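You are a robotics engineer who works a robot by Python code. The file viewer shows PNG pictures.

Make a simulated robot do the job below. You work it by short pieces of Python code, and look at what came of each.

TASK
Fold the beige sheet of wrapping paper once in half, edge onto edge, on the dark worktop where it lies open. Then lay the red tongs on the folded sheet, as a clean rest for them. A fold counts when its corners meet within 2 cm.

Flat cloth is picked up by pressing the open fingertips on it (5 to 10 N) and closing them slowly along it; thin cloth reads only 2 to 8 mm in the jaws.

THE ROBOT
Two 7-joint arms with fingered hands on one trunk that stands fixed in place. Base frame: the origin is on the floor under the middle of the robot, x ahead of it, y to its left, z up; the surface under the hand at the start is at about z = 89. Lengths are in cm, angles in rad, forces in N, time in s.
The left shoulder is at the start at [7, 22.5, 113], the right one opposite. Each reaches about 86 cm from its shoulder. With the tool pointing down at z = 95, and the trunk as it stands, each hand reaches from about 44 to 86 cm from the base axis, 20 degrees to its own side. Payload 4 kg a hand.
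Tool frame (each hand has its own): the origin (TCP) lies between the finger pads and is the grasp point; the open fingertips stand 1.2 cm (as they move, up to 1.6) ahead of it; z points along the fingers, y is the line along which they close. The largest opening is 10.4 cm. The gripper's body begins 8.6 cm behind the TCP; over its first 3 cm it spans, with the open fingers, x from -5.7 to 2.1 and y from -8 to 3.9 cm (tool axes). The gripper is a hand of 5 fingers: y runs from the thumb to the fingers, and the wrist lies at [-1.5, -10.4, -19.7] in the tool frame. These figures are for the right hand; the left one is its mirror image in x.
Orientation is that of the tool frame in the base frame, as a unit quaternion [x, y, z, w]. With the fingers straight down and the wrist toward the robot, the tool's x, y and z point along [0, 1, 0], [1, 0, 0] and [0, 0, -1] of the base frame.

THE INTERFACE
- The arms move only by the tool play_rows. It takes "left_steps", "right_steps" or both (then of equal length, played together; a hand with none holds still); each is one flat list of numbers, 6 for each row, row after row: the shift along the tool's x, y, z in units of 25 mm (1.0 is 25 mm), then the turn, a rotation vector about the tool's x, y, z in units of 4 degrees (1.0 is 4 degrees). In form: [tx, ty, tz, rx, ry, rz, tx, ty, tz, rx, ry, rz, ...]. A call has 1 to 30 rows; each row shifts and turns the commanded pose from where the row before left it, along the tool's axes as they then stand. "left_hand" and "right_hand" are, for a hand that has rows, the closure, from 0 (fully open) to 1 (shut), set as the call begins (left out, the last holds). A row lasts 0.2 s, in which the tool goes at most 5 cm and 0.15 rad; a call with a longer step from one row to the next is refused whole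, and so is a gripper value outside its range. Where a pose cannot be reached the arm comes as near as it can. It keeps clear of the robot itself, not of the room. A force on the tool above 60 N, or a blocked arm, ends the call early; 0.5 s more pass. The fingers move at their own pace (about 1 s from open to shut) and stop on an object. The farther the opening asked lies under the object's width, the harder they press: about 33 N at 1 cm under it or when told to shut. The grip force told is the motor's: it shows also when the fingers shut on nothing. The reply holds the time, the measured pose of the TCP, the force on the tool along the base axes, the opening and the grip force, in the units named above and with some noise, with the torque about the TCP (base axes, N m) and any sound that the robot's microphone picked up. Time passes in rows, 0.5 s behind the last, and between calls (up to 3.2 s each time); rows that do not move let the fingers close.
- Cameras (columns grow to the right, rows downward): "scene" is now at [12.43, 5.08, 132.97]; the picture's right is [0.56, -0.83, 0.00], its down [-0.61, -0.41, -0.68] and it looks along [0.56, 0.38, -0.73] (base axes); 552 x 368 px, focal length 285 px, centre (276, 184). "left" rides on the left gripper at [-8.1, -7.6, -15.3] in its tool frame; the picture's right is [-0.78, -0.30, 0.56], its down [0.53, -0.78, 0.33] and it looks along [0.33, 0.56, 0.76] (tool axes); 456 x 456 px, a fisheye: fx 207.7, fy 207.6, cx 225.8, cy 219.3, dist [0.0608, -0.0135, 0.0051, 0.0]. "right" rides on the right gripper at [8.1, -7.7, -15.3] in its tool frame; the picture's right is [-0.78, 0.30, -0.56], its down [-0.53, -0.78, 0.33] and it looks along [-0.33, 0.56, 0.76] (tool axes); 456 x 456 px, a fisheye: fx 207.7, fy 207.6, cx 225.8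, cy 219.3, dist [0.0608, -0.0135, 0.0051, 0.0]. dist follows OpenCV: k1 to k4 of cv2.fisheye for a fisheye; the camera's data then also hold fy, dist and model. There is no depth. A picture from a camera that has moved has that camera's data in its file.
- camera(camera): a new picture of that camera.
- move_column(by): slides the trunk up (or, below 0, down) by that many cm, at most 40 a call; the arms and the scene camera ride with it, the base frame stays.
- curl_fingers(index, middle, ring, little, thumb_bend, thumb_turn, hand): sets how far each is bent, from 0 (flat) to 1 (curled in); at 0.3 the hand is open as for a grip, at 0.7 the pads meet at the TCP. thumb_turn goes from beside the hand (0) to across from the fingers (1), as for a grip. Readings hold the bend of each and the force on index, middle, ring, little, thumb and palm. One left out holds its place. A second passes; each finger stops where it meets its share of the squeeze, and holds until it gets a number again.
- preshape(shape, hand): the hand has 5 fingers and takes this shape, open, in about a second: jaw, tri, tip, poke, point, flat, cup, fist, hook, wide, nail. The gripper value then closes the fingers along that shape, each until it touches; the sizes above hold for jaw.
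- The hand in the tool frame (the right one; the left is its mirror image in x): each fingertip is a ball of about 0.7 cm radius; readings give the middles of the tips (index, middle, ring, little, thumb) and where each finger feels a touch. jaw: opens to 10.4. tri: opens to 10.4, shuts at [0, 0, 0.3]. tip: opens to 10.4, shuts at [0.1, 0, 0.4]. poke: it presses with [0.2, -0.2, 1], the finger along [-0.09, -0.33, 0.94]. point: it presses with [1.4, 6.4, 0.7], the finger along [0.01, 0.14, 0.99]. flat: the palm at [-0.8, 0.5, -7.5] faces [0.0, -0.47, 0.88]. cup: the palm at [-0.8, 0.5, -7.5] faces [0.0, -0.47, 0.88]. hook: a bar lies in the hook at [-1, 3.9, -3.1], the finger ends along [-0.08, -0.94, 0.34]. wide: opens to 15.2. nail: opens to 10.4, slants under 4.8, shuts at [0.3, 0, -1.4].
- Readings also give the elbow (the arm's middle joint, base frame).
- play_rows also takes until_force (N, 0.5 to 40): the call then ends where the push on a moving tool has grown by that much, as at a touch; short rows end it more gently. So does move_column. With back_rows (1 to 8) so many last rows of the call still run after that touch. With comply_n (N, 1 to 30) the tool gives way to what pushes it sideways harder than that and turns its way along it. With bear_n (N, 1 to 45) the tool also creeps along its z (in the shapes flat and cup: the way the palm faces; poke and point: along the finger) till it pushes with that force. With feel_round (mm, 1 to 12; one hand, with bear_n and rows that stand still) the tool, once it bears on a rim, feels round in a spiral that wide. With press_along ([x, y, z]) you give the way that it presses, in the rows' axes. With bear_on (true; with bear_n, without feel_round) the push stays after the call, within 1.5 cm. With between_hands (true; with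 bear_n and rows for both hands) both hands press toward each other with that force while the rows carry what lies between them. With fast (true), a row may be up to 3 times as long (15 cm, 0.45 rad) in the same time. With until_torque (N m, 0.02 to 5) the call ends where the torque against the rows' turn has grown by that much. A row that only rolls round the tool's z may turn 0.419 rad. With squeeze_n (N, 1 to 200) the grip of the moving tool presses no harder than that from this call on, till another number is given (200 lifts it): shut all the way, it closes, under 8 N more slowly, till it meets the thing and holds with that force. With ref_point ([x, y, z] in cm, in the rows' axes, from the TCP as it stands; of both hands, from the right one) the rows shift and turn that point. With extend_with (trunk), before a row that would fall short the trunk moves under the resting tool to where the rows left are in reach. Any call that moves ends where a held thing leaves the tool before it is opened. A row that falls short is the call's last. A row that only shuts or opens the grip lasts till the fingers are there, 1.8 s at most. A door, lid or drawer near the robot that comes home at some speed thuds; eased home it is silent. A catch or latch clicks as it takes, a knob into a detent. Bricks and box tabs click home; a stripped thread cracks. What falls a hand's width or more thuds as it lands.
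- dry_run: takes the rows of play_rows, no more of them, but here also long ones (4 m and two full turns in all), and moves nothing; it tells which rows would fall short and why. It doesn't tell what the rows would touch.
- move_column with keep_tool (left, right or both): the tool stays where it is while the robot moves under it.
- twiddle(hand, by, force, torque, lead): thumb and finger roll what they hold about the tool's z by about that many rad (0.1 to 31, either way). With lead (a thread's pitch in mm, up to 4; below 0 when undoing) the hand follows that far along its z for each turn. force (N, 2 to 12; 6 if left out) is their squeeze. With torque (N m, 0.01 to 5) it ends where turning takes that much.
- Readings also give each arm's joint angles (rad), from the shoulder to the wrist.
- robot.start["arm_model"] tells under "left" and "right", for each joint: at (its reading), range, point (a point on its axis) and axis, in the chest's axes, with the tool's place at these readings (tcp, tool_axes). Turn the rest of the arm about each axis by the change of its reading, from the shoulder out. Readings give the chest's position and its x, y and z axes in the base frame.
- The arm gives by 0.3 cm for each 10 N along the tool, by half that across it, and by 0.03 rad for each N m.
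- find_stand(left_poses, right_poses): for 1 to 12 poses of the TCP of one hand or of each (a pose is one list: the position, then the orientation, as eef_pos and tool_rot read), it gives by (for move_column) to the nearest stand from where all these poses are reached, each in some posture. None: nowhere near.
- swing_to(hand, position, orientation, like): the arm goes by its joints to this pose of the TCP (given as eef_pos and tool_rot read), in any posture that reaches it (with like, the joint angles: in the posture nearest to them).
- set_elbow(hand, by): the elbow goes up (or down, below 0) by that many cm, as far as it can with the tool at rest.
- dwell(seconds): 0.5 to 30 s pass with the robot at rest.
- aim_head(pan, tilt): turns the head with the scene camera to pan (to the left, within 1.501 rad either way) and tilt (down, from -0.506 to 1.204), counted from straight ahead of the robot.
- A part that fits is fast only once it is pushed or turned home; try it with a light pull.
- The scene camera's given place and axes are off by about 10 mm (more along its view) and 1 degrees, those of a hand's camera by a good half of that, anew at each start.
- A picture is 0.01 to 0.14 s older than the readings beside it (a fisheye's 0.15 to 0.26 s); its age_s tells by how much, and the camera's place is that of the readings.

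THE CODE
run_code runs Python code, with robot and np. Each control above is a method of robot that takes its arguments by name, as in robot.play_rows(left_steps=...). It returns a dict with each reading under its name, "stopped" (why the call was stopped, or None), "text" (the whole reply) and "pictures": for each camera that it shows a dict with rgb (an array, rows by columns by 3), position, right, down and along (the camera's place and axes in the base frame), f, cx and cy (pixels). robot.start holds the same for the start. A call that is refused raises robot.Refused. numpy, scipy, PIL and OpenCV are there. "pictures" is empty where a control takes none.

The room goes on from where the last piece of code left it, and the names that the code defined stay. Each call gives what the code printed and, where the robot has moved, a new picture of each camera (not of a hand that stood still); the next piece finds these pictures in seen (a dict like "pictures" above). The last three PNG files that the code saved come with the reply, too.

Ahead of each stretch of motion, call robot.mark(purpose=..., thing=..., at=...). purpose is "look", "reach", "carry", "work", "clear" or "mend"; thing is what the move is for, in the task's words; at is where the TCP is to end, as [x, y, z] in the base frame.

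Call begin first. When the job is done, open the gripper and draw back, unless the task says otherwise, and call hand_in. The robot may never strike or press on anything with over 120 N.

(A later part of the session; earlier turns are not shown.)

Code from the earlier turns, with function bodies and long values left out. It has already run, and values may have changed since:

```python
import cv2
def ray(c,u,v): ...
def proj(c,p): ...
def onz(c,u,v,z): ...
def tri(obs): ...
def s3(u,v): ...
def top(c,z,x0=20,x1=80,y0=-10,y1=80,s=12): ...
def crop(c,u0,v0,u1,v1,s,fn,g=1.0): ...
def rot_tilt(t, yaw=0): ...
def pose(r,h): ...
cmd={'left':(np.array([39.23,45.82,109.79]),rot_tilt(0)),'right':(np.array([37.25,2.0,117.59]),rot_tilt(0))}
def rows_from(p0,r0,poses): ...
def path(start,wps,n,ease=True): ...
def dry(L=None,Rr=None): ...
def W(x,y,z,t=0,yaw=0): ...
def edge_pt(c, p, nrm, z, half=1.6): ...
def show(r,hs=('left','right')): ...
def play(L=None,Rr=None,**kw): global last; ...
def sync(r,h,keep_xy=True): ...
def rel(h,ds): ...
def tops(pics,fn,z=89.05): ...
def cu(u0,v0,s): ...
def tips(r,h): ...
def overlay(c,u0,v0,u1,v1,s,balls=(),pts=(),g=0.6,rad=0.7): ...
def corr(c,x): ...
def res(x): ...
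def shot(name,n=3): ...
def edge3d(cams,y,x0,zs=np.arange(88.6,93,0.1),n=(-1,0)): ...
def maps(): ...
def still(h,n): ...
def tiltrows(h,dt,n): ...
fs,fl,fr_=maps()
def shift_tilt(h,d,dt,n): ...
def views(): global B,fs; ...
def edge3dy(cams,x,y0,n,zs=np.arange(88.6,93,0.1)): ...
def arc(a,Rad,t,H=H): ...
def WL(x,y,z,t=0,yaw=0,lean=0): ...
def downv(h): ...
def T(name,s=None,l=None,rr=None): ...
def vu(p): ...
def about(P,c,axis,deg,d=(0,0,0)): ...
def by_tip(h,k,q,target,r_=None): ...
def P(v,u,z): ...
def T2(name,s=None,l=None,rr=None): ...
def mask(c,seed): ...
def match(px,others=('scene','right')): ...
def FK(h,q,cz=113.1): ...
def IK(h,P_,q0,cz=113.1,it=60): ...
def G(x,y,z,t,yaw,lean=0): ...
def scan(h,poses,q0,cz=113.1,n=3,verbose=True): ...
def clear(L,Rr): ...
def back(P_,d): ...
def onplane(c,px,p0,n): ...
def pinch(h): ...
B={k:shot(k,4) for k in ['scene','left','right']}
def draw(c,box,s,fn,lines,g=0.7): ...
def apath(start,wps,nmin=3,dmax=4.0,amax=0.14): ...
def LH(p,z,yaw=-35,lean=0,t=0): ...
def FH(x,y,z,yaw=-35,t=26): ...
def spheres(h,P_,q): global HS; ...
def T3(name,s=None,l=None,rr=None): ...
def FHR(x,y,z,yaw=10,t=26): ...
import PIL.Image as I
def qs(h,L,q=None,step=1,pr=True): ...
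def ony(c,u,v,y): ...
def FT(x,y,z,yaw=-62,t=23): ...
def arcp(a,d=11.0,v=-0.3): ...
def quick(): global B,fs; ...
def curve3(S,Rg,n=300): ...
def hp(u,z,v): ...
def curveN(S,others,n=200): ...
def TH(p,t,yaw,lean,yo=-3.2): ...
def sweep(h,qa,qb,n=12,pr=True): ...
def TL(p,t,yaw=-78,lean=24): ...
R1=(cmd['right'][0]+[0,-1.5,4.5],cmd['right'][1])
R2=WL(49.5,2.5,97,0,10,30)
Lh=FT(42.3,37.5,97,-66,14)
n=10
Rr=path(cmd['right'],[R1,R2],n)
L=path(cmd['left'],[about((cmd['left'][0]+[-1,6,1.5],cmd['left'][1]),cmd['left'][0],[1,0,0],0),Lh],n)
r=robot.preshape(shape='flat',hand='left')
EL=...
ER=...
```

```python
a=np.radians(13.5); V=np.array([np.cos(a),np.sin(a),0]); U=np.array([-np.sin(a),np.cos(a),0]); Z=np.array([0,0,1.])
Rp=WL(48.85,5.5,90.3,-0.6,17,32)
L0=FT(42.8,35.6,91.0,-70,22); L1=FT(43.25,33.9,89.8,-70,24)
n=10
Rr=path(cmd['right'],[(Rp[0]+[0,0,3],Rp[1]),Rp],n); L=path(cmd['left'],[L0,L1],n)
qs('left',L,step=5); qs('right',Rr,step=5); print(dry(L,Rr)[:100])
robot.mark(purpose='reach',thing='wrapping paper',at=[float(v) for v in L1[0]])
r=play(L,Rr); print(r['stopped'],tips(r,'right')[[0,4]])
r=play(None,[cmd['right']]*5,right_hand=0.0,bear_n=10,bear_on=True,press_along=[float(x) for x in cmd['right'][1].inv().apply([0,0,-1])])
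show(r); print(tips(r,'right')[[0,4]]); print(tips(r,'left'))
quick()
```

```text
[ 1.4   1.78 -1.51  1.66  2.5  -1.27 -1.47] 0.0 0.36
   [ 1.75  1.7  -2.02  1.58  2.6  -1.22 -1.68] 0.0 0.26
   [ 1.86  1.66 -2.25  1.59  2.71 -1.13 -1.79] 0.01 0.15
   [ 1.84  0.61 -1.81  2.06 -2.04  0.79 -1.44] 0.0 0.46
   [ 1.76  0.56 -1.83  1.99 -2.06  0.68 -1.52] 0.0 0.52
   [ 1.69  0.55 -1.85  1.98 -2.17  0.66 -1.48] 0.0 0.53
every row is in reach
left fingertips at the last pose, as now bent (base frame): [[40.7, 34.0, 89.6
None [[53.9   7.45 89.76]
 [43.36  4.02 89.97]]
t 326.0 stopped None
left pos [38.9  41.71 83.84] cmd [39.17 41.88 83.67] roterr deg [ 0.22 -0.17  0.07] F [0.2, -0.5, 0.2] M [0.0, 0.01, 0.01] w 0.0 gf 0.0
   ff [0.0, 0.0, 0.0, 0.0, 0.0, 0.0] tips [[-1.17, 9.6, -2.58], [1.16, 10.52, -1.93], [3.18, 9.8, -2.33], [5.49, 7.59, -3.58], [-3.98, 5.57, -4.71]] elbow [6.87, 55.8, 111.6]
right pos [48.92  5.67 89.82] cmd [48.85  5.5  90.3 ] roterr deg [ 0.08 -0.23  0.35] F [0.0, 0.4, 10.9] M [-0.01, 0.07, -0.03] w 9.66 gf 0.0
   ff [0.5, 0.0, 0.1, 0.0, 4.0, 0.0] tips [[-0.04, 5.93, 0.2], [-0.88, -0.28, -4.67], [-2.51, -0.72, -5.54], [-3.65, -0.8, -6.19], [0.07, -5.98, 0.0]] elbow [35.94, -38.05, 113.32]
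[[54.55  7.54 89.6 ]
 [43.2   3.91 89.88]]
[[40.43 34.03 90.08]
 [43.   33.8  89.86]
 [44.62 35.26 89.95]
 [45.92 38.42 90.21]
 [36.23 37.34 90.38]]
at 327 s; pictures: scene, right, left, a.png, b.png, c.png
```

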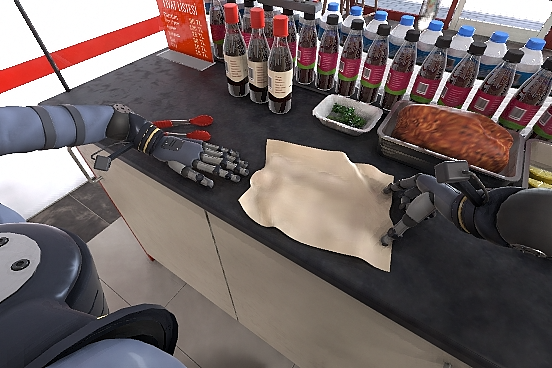

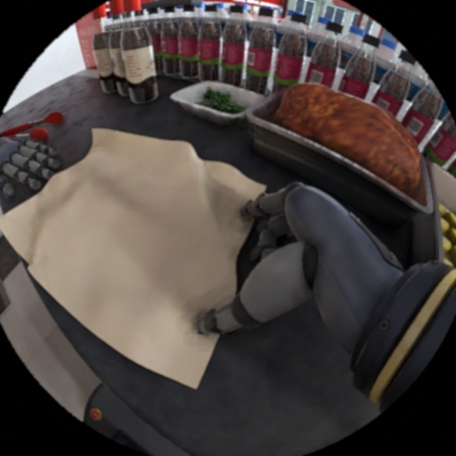

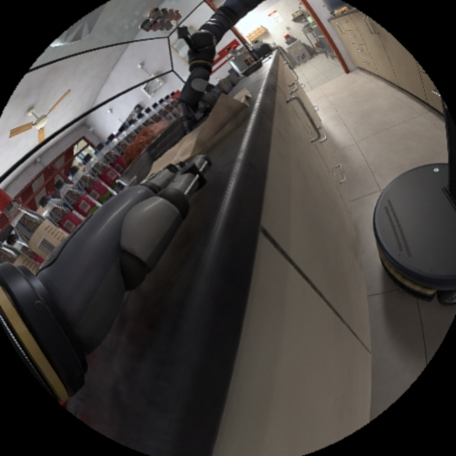

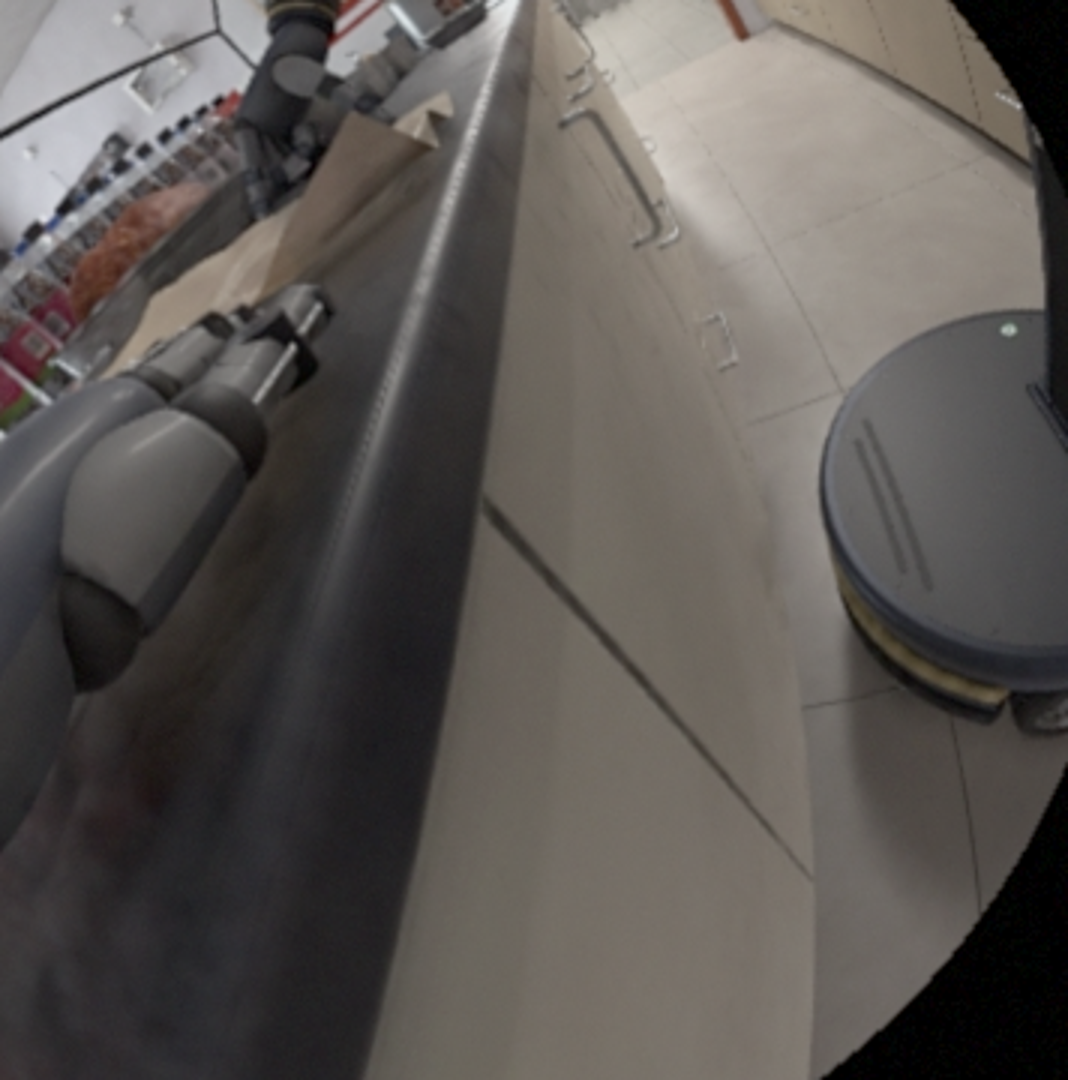

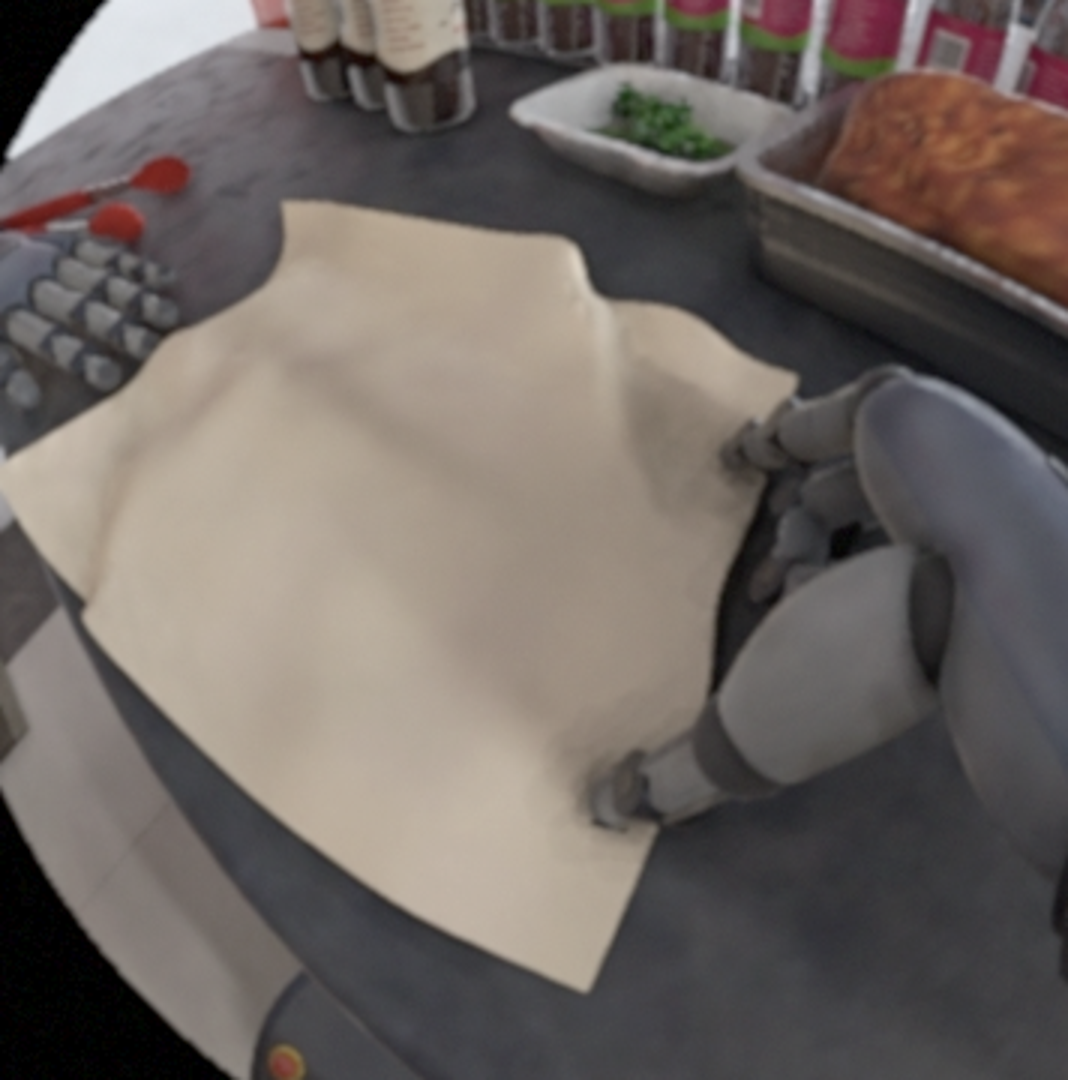

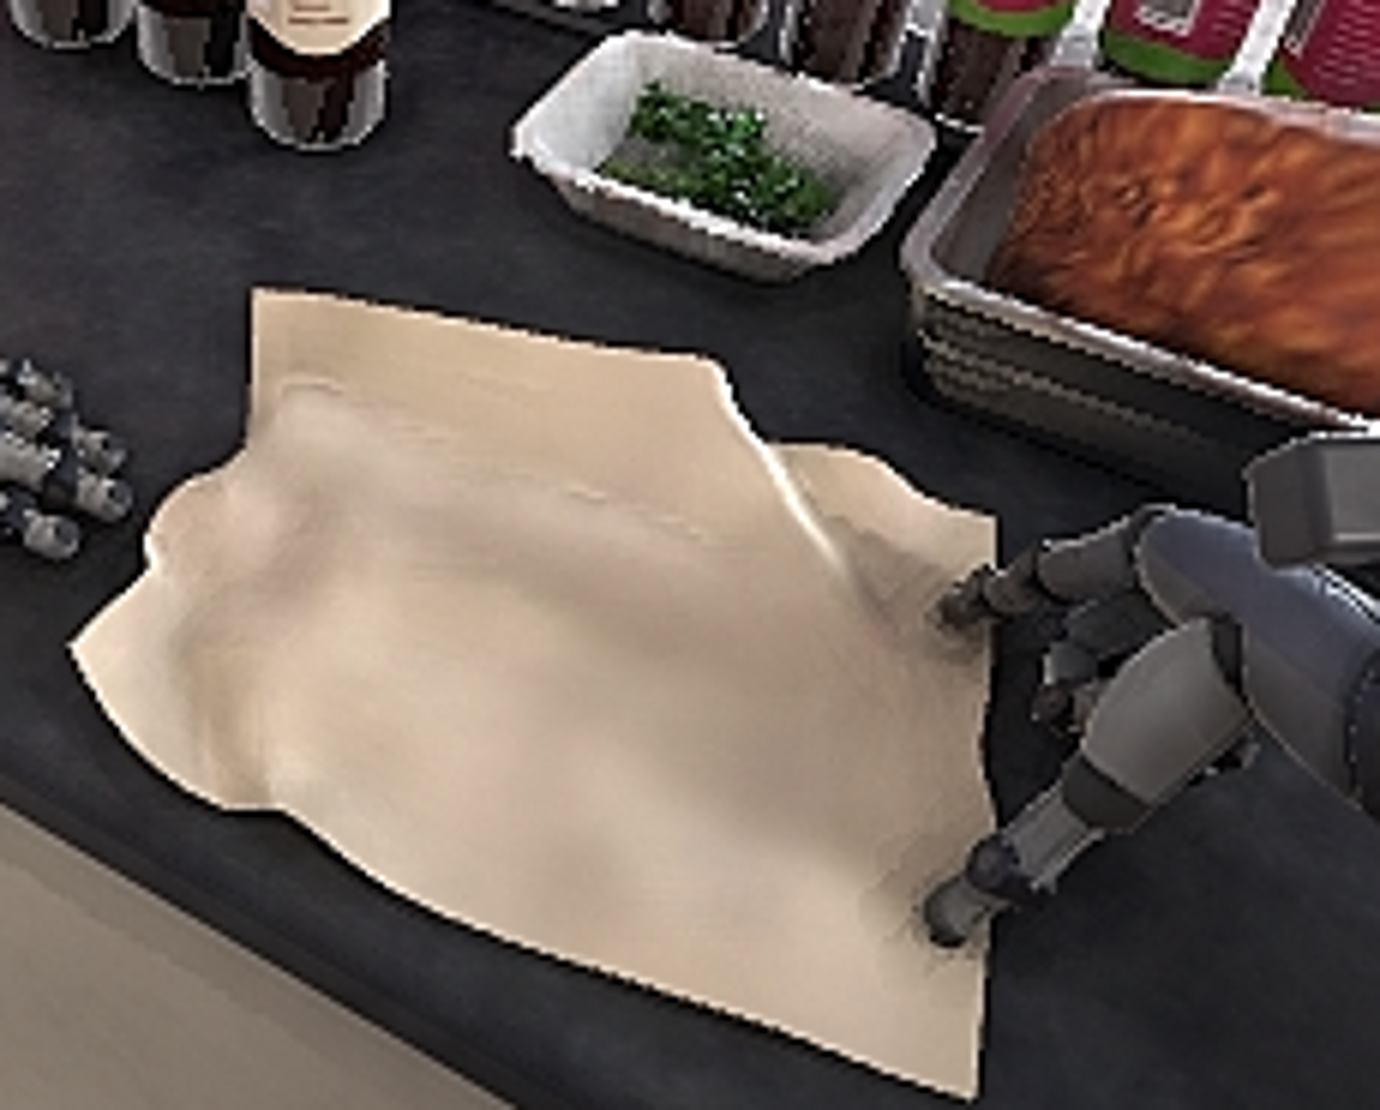

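```python
EL=curveN([(252,288),(252,370),(248,440),(225,470),(185,482),(160,505),(146,540),(150,570),(110,610),(70,650)],
   [(B['right'],fr_,[(282,202),(283,245),(265,285),(230,308),(195,325),(165,342),(140,372),(110,400),(60,432),(2,467)])])
print('ridge far',T3('r',s=(715,358),rr=(570,240))); T3('valley',s=(765,447),rr=(600,297)); T3('FR',s=(997,520),rr=(798,377)); T3('NR',s=(974,1100),rr=(588,992))
print(tips(r,'left')); print([np.round((proj(B['scene'],p)-fs(0,0))*6) for p in tips(r,'left')])
```

```text
(252, 288) [53.  34.5 92.2] [2.3]
(252, 370) [51.3 33.4 90. ] [0.2]
(248, 440) [47.9 31.2 90.2] [0.2]
(225, 470) [45.6 30.6 90.9] [0.1]
(185, 482) [44.7 31.7 90.4] [0.1]
(160, 505) [43.2 31.7 90.5] [0.2]
(146, 540) [41.7 31.1 90.5] [0.1]
(150, 570) [40.1 29.7 91.2] [0.1]
(110, 610) [37.6 29.3 92. ] [0.2]
(70, 650) [35.  28.7 92.9] [0.2]
r [58.2 18.4 92.3] err 1.7
ridge far [58.23 18.38 92.34]
valley [56.6 15.5 91.3] err 0.9
FR [59.9  7.8 89.1] err 0.5
NR [38.2  1.4 89.4] err 0.9
[[40.43 34.03 90.08]
 [43.   33.8  89.86]
 [44.62 35.26 89.95]
 [45.92 38.42 90.21]
 [36.23 37.34 90.38]]
[array([ 55., 537.]), array([108., 499.]), array([103., 455.]), array([ 55., 397.]), array([-105.,  567.])]
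at 327 s; pictures: none, as the robot has not moved
```

```python
H0=np.array([47.0,18.3,89.2])
def FM(p,yaw=-70,t=24): return by_tip('left',1,rot_tilt(t,yaw),p)
wp=[FM([43.6,32.6,89.74]),FM([44.0,30.9,89.74]),FM(arcp(10,12.9,0.1),-70,27),FM(arcp(30,12.9,0.1),-70,30)]
L=path(cmd['left'],wp[:2],6,ease=False)+path(wp[1],wp[2:],10)
qs('left',L,step=5); print(dry(L)[:100])
robot.mark(purpose='work',thing='wrapping paper',at=[float(v) for v in FM(arcp(178,12.5,0),-72,10)[0]])
r=play(L); show(r); print(tips(r,'left')); print(tips(r,'right')[[0,4]])
quick()
```

```text
[ 1.45  1.63 -1.91  1.6   2.77 -1.09 -1.85] 0.01 0.09
   [ 1.81  1.62 -2.24  1.67  2.73 -1.03 -1.79] 0.01 0.13
   [ 1.86  1.64 -2.25  1.68  2.79 -1.05 -1.79] 0.01 0.08
   [ 1.95  1.67 -2.26  1.73  2.75 -1.06 -1.7 ] 0.01 0.11
   [ 1.95  1.67 -2.26  1.73  2.75 -1.06 -1.7 ] 0.01 0.11
every row is in reach
left fingertips at the last pose, as now bent (base frame): [[41.8, 29.2, 95.7
t 333.7 stopped None
left pos [40.45 36.2  88.79] cmd [40.61 36.44 88.72] roterr deg [ 0.08  0.24 -0.04] F [-1.0, -0.4, -0.6] M [-0.03, 0.01, -0.01] w 0.0 gf 0.0
   ff [0.0, 0.1, 0.1, 0.0, 0.0, 0.1] tips [[-1.17, 9.6, -2.58], [1.16, 10.52, -1.93], [3.18, 9.8, -2.33], [5.49, 7.59, -3.58], [-3.98, 5.57, -4.71]] elbow [6.27, 55.76, 111.87]
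right pos [48.95  5.49 89.88] cmd [48.85  5.5  90.3 ] roterr deg [ 0.36 -0.84  0.26] F [1.3, -0.7, 8.2] M [0.12, -0.28, 0.03] w 8.51 gf 0.0
   ff [6.2, 0.1, 0.0, 0.0, 1.6, 0.1] tips [[0.12, 5.05, 0.45], [-0.88, -0.28, -4.67], [-2.51, -0.72, -5.54], [-3.65, -0.8, -6.19], [0.13, -5.58, 0.13]] elbow [36.07, -37.98, 113.35]
[[41.78 29.19 95.81]
 [44.35 28.93 95.69]
 [45.97 30.39 95.68]
 [47.27 33.57 95.65]
 [37.58 32.51 95.66]]
[[53.66  7.34 89.6 ]
 [43.58  3.98 89.8 ]]
at 335 s; pictures: scene, right, left, a.png, b.png, c.png
```

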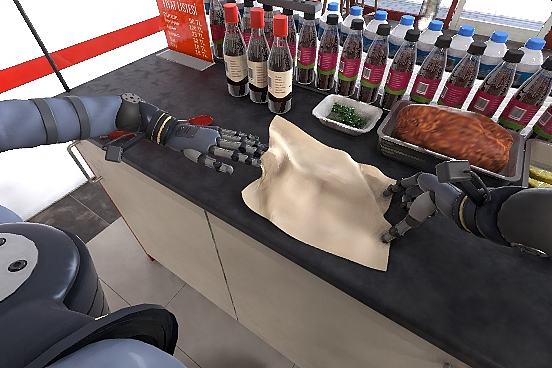

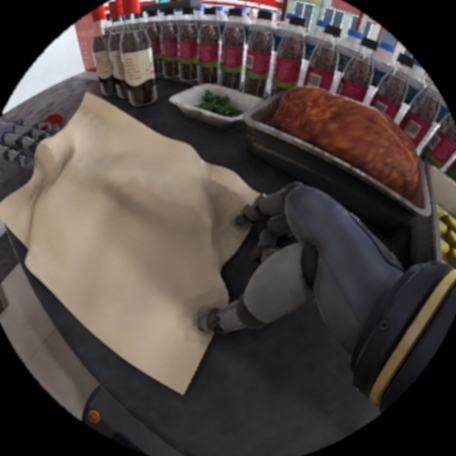

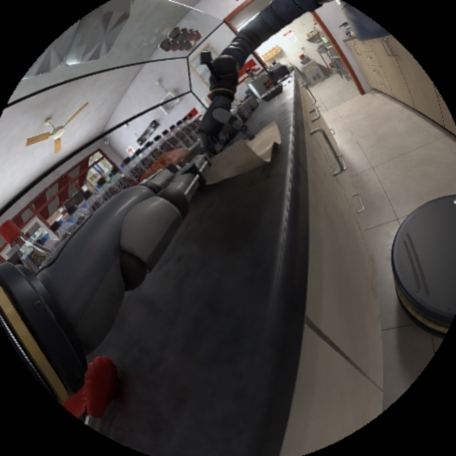

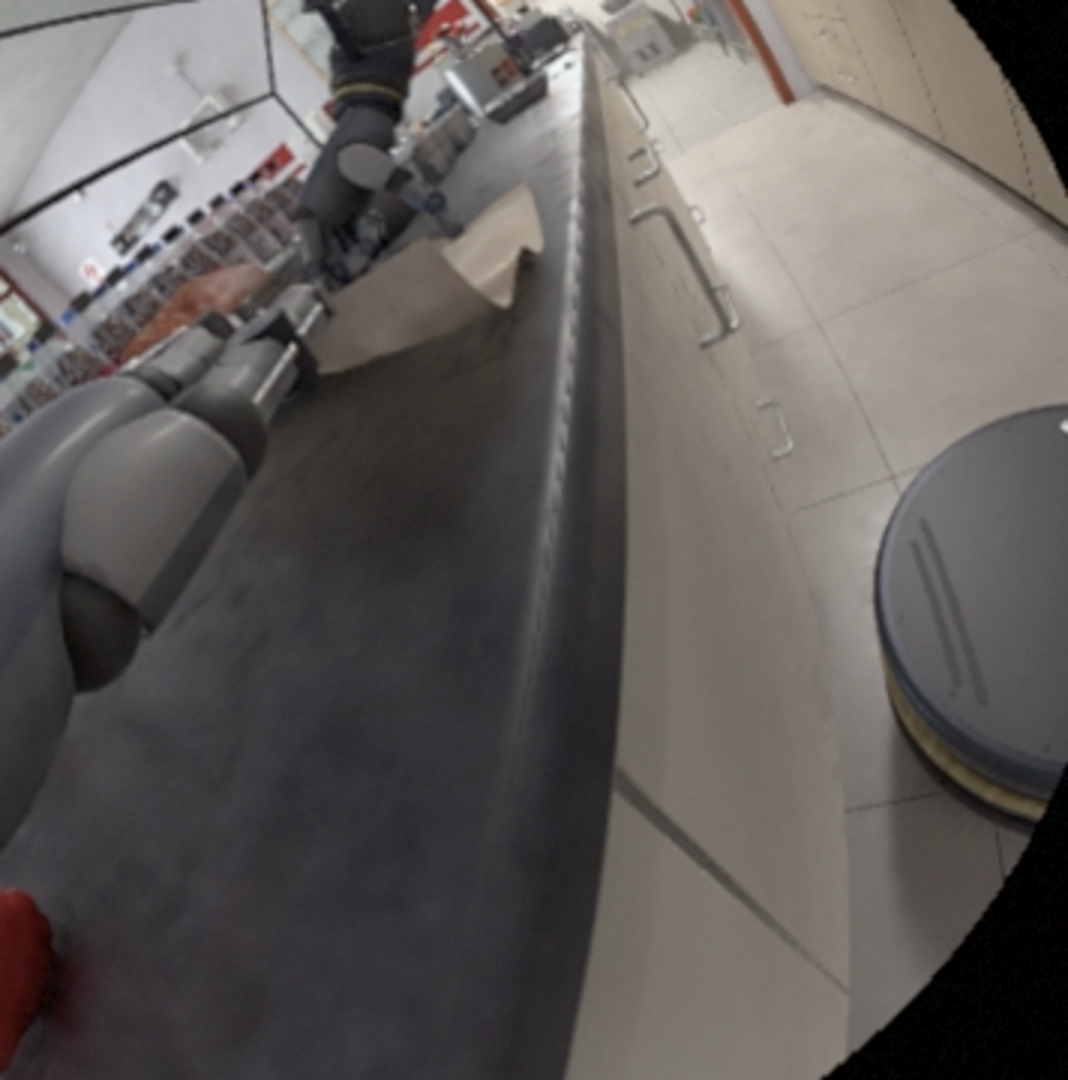

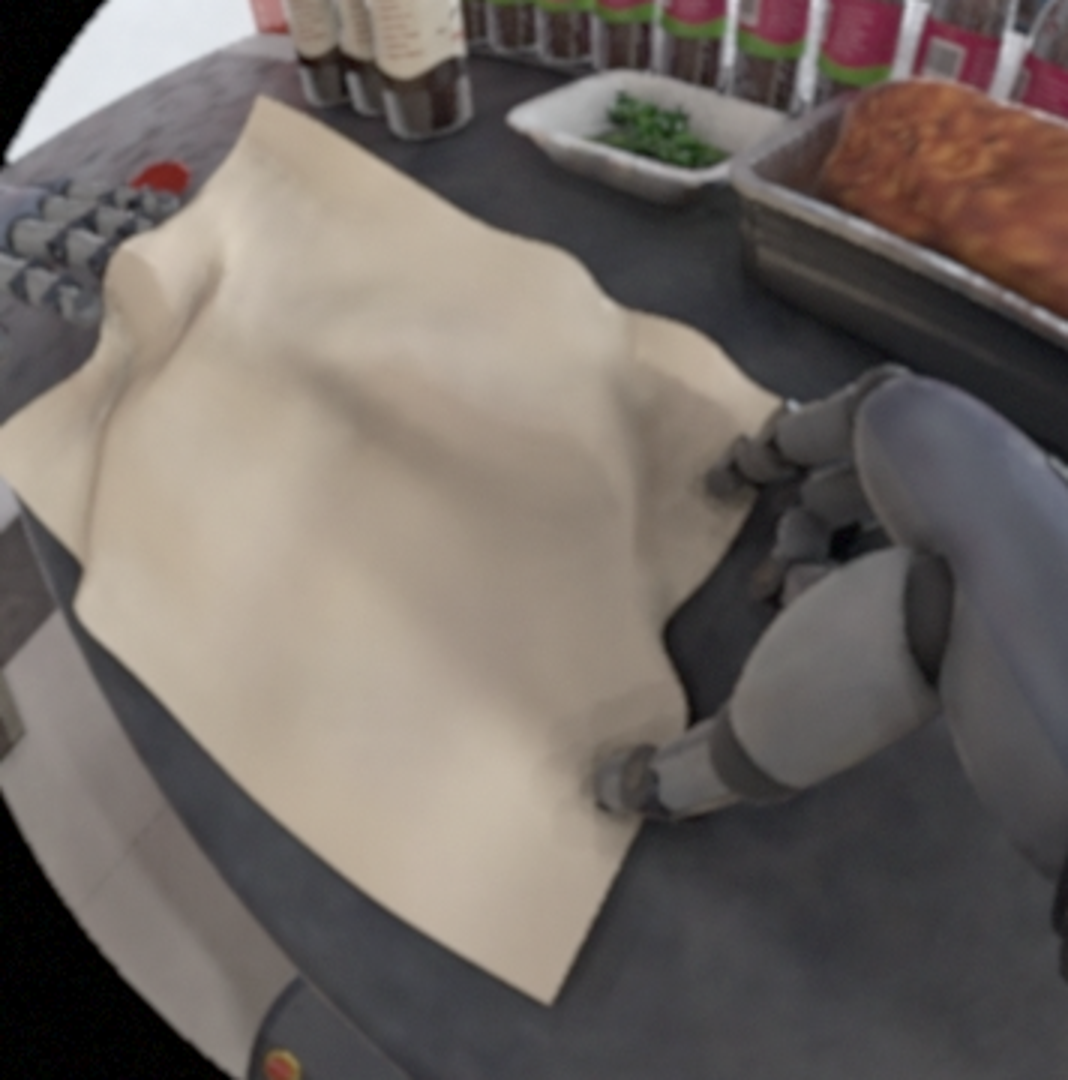

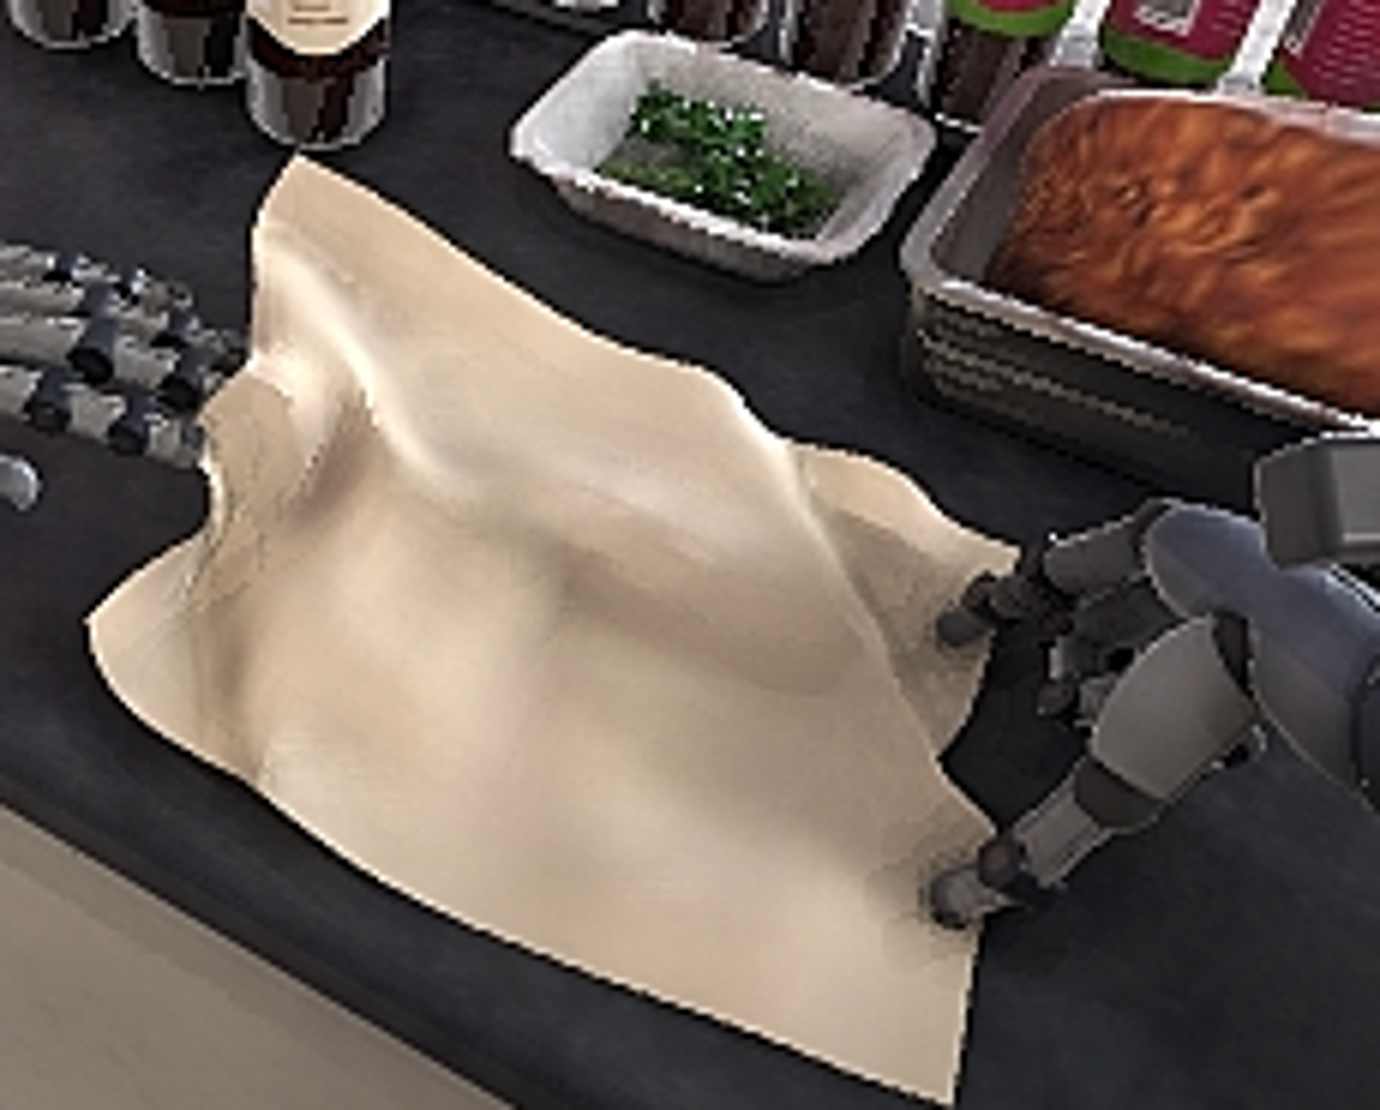

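```python
an=np.linspace(30,80,11)[1:]
L=path(cmd['left'],[FM(arcp(a,13.0,0.1),-70,30-8*(a-30)/50) for a in an],12)
qs('left',L,step=5); print(dry(L)[:100])
r=play(L); show(r); print(tips(r,'left')); print(tips(r,'right')[[0,4]])
quick()
```

```text
[ 1.55  1.65 -1.88  1.75  2.79 -1.04 -1.72] 0.01 0.07
   [ 2.11  1.68 -2.23  1.87  2.56 -1.03 -1.39] 0.0 0.3
   [ 2.15  1.59 -2.18  1.97  2.46 -0.94 -1.17] 0.0 0.38
   [ 2.15  1.58 -2.18  1.98  2.45 -0.93 -1.15] 0.0 0.39
every row is in reach
left fingertips at the last pose, as now bent (base frame): [[43.9, 20.6, 102.
t 339.6 stopped None
left pos [42.29 28.48 96.3 ] cmd [42.39 28.61 96.27] roterr deg [ 0.01 -0.08  0.07] F [-0.5, -0.3, 0.2] M [-0.03, -0.02, 0.0] w 0.0 gf 0.0
   ff [0.0, 0.1, 0.0, 0.0, 0.0, 0.0] tips [[-1.17, 9.6, -2.58], [1.16, 10.52, -1.93], [3.18, 9.8, -2.33], [5.49, 7.59, -3.58], [-3.98, 5.57, -4.71]] elbow [8.72, 55.57, 111.67]
right pos [48.96  5.52 89.9 ] cmd [48.85  5.5  90.3 ] roterr deg [ 0.24 -0.76  0.19] F [1.0, -0.8, 9.1] M [0.1, -0.2, -0.06] w 8.68 gf 0.1
   ff [6.3, 0.0, 0.1, 0.0, 2.5, 0.1] tips [[0.05, 4.91, 0.43], [-0.88, -0.28, -4.67], [-2.51, -0.72, -5.54], [-3.65, -0.8, -6.19], [0.13, -5.49, 0.17]] elbow [35.84, -38.22, 113.28]
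[[ 43.91  20.62 102.29]
 [ 46.47  20.39 102.03]
 [ 48.09  21.86 102.14]
 [ 49.39  25.01 102.47]
 [ 39.71  23.92 102.75]]
[[53.56  7.26 89.59]
 [43.66  4.06 89.8 ]]
at 341 s; pictures: scene, left, a.png, b.png, c.png
```

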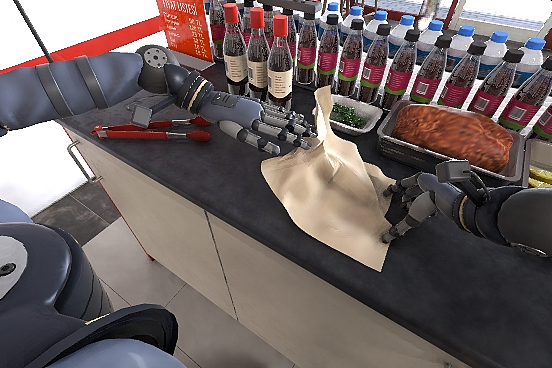

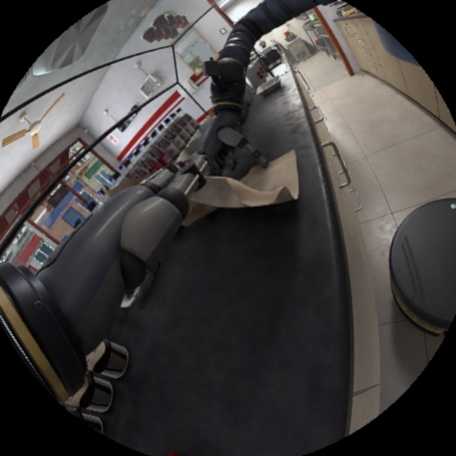

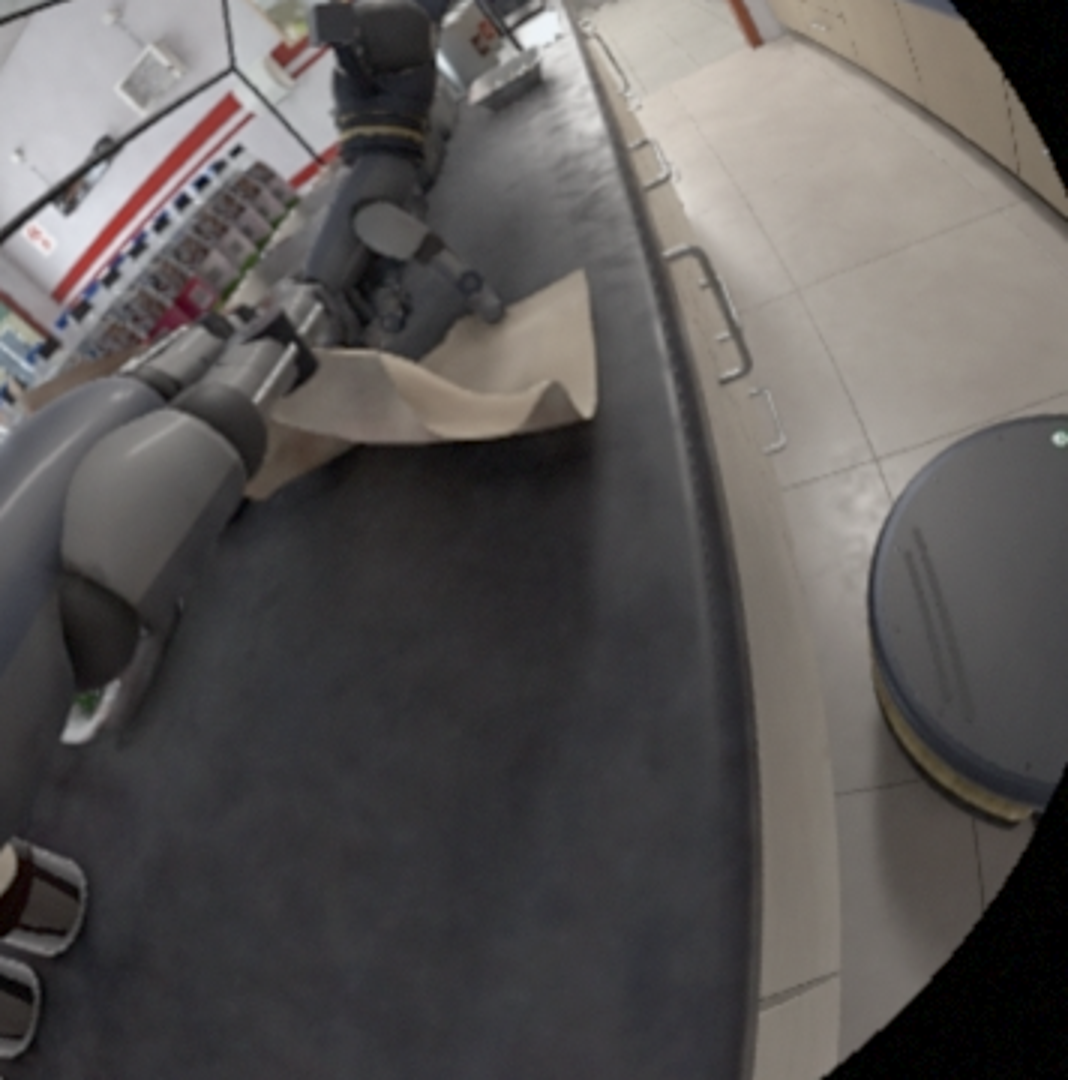

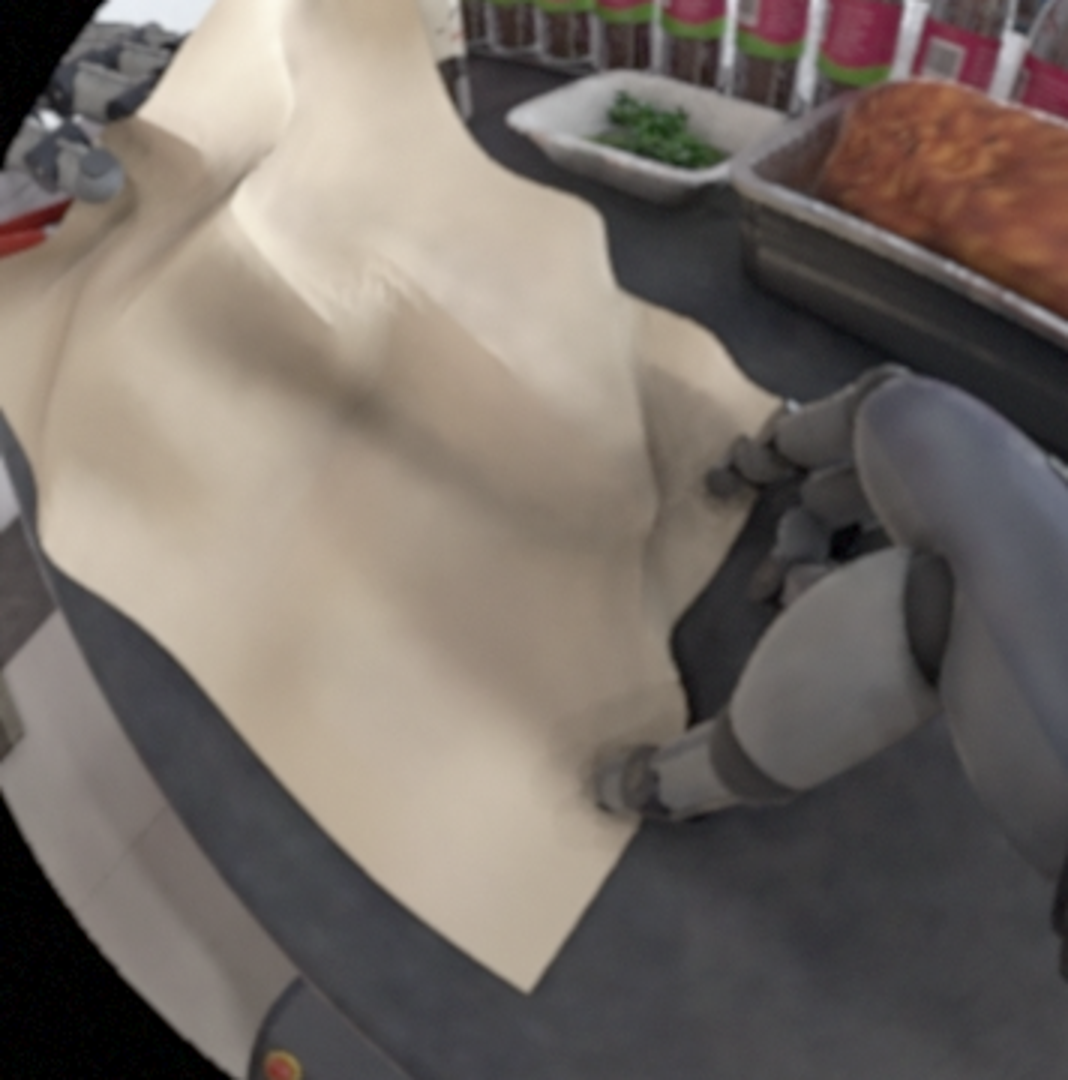

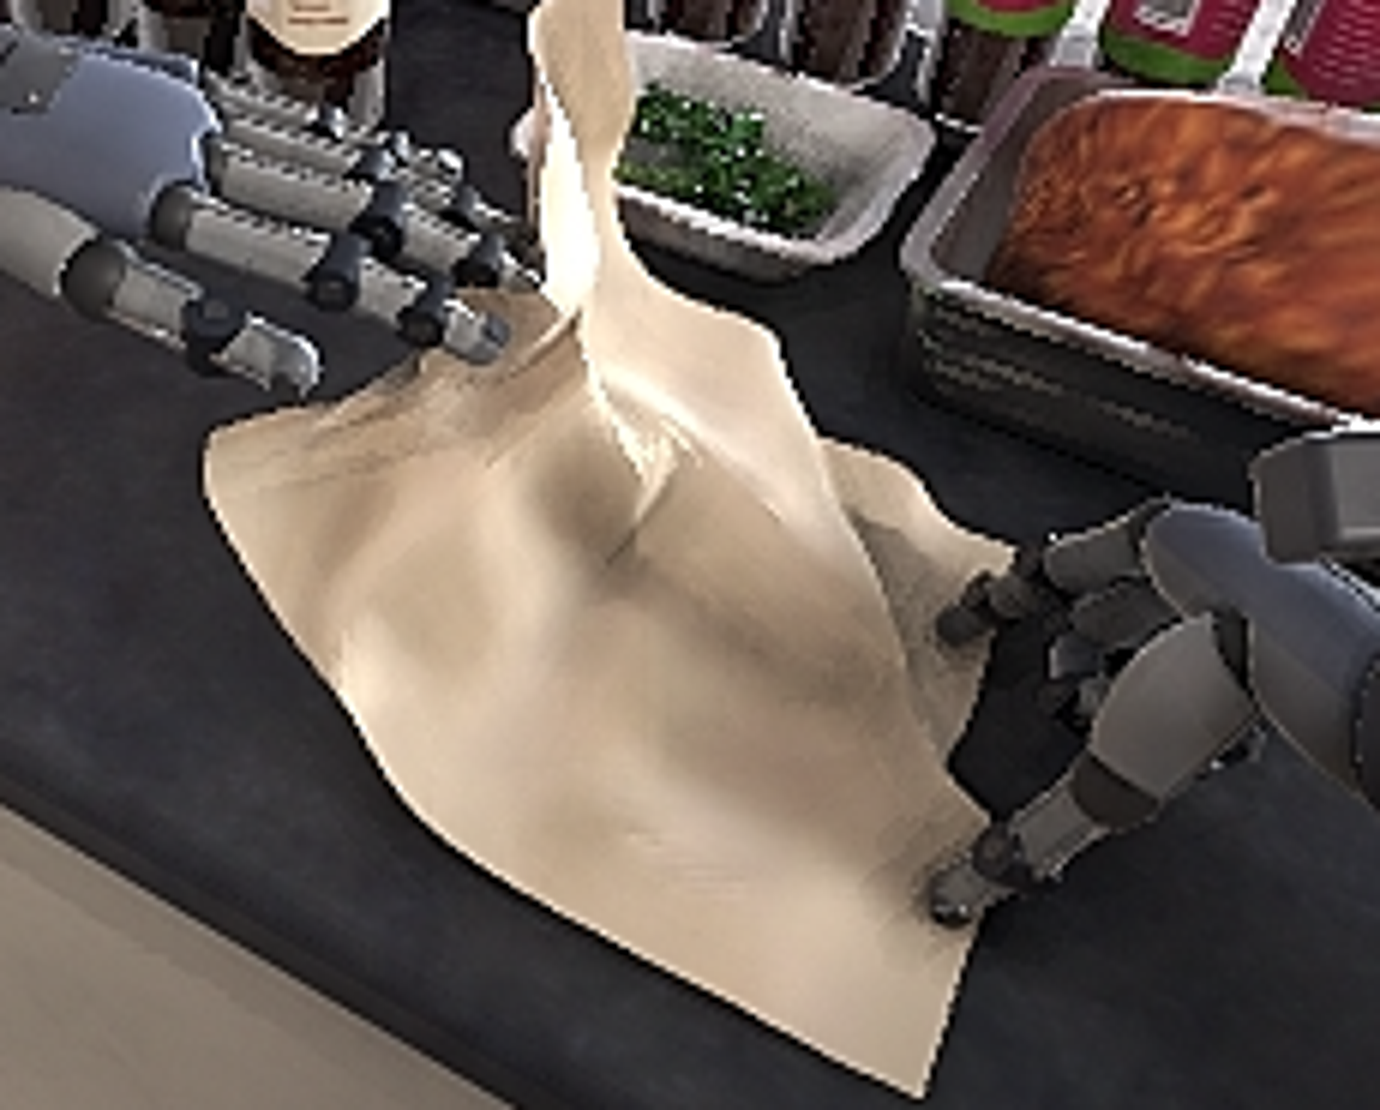

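```python
from scipy.optimize import minimize
import time
class Sheet:
    def __init__(s,nx=8,ny=10,Wd=24.,Ln=30.,D=0.4,w=2e-4,ke=30.):
        s.nx,s.ny=nx,ny; ii,jj=np.meshgrid(np.arange(nx+1),np.arange(ny+1),indexing='ij')
        s.ij=np.c_[ii.ravel(),jj.ravel()]; s.X0=np.c_[(ii.ravel()/nx-.5)*Wd,(jj.ravel()/ny-.5)*Ln,np.zeros(ii.size)]
        id=lambda i,j:i*(ny+1)+j; s.id=id; T_=[]
        for i in range(nx):
            for j in range(ny): T_+=[(id(i,j),id(i+1,j),id(i+1,j+1)),(id(i,j),id(i+1,j+1),id(i,j+1))]
        s.T=np.array(T_); ed={}
        for t in T_:
            for k in range(3): ed[(t[k],t[(k+1)%3])]=t[(k+2)%3]
        s.E=np.array(sorted({tuple(sorted(e)) for e in ed})); s.L0=np.linalg.norm(s.X0[s.E[:,0]]-s.X0[s.E[:,1]],axis=1)
        s.H=np.array([(a,b,ed[(a,b)],ed[(b,a)]) for a,b in s.E if (a,b) in ed and (b,a) in ed])
        s.kb=np.full(len(s.H),D); s.th0=np.zeros(len(s.H)); s.ke=ke; s.g=w*Wd*Ln/len(s.X0); s.X=s.X0.copy()
    def hinge(s,X):
        a,b,c,d=(X[s.H[:,k]] for k in range(4)); e=b-a; l=np.linalg.norm(e,axis=1)[:,None]
        n1=np.cross(e,c-a); n2=np.cross(d-a,e); q1=(n1**2).sum(1)[:,None]; q2=(n2**2).sum(1)[:,None]
        th=np.arctan2((np.cross(n2,n1)*e/l).sum(1),(n1*n2).sum(1))   # >0 valley
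        gc=l*n1/q1; gd=l*n2/q2; tc=((c-a)*e).sum(1)[:,None]/l**2; td=((d-a)*e).sum(1)[:,None]/l**2
        return th,(-(1-tc)*gc-(1-td)*gd,-tc*gc-td*gd,gc,gd)
    def eg(s,x,pins,Xp,prox,ceil=None):
        X=x.reshape(-1,3); G_=np.zeros_like(X); n=len(X)
        d=X[s.E[:,0]]-X[s.E[:,1]]; l=np.linalg.norm(d,axis=1); f=s.ke*(l-s.L0); E=0.5*(f*(l-s.L0)).sum(); fv=(f/l)[:,None]*d
        np.add.at(G_,s.E[:,0],fv); np.add.at(G_,s.E[:,1],-fv)
        th,gs=s.hinge(X); th=s.thp+(th-s.thp+np.pi)%(2*np.pi)-np.pi; dt=th-s.th0; E+=0.5*(s.kb*dt*dt).sum()
        for k in range(4): np.add.at(G_,s.H[:,k],(s.kb*dt)[:,None]*gs[k])
        E+=s.g*X[:,2].sum(); G_[:,2]+=s.g; p=np.minimum(X[:,2],0); E+=5*(p*p).sum(); G_[:,2]+=10*p
        for i,t in pins: dd=X[i]-t; E+=5*dd@dd; G_[i]+=10*dd
        if ceil is not None: p=np.maximum(X[:,2]-ceil,0); E+=2.5*(p*p).sum(); G_[:,2]+=5*p
        dd=X-Xp; E+=0.5*prox*(dd*dd).sum(); G_+=prox*dd
        return E,G_.ravel()
    def relax(s,pins=(),prox=2e-4,it=1500,ceil=None):
        if not hasattr(s,'thp'): s.thp=np.zeros(len(s.H))
        o=minimize(s.eg,s.X.ravel(),args=(pins,s.X.copy(),prox,ceil),jac=True,method='L-BFGS-B',options=dict(maxiter=it,maxfun=2*it,maxcor=25,ftol=1e-11,gtol=1e-5))
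        s.X=o.x.reshape(-1,3); th=s.hinge(s.X)[0]; s.thp=s.thp+(th-s.thp+np.pi)%(2*np.pi)-np.pi
        return [10*(t-s.X[i]) for i,t in pins]
    def crease(s,p,q,deg):
        p,q=np.array(p),np.array(q); n=np.abs(q-p).max(); st=(q-p)//n
        for k in range(n):
            e=sorted((s.id(*(p+k*st)),s.id(*(p+(k+1)*st)))); m=(s.H[:,0]==e[0])&(s.H[:,1]==e[1]); s.th0[m]+=np.radians(deg)
def render(s,cam=None,size=420):
    cam=cam or B['scene']; P_=H0+s.X[:,:1]*V+s.X[:,1:2]*U+s.X[:,2:]*Z
    uv=(proj(cam,P_)-[225,70])*size/200; im=np.full((size,size,3),50,np.uint8)
    c=P_[s.T].mean(1); nr=np.cross(P_[s.T[:,1]]-P_[s.T[:,0]],P_[s.T[:,2]]-P_[s.T[:,0]]); nr/=np.linalg.norm(nr,axis=1)[:,None]
    for k in np.argsort(-np.linalg.norm(c-cam['position'],axis=1)):
        fr=nr[k]@(cam['position']-c[k])>0; sh=0.45+0.55*abs(nr[k]@np.array([0.3,-0.4,0.87]))
        col=np.array([225,200,170] if fr else [150,190,235])*sh
        cv2.fillConvexPoly(im,(uv[s.T[k]]*16).astype(np.int32),tuple(int(x) for x in col),cv2.LINE_AA,4)
    return im
def make(D=0.4,w=2e-4):
    s=Sheet(D=D,w=w); rng=np.random.default_rng(0); s.X[:,2]=0.05*rng.random(len(s.X))
    s.crease((0,7),(3,10),65); s.crease((0,6),(4,10),-45); s.crease((4,0),(8,4),50); s.crease((3,0),(8,5),-45)
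    s.crease((6,5),(6,10),40); s.crease((5,3),(5,7),-20); s.crease((3,9),(5,9),25)
    for _ in range(4): s.relax()
    return s
t0=time.time(); S=make(); print(time.time()-t0, S.X[[S.id(0,0),S.id(8,0),S.id(0,10),S.id(8,10),S.id(4,10),S.id(4,5)]])
I.fromarray(render(S,size=600)).save('a.png')
```

```text
2.2478251457214355 [[-11.97 -14.98   0.13]
 [ 11.61 -14.56   1.75]
 [-11.18  14.19   2.8 ]
 [ 11.52  15.01   2.27]
 [  0.09  14.94   1.22]
 [  0.05  -0.01   0.5 ]]
at 341 s; pictures: a.png
```

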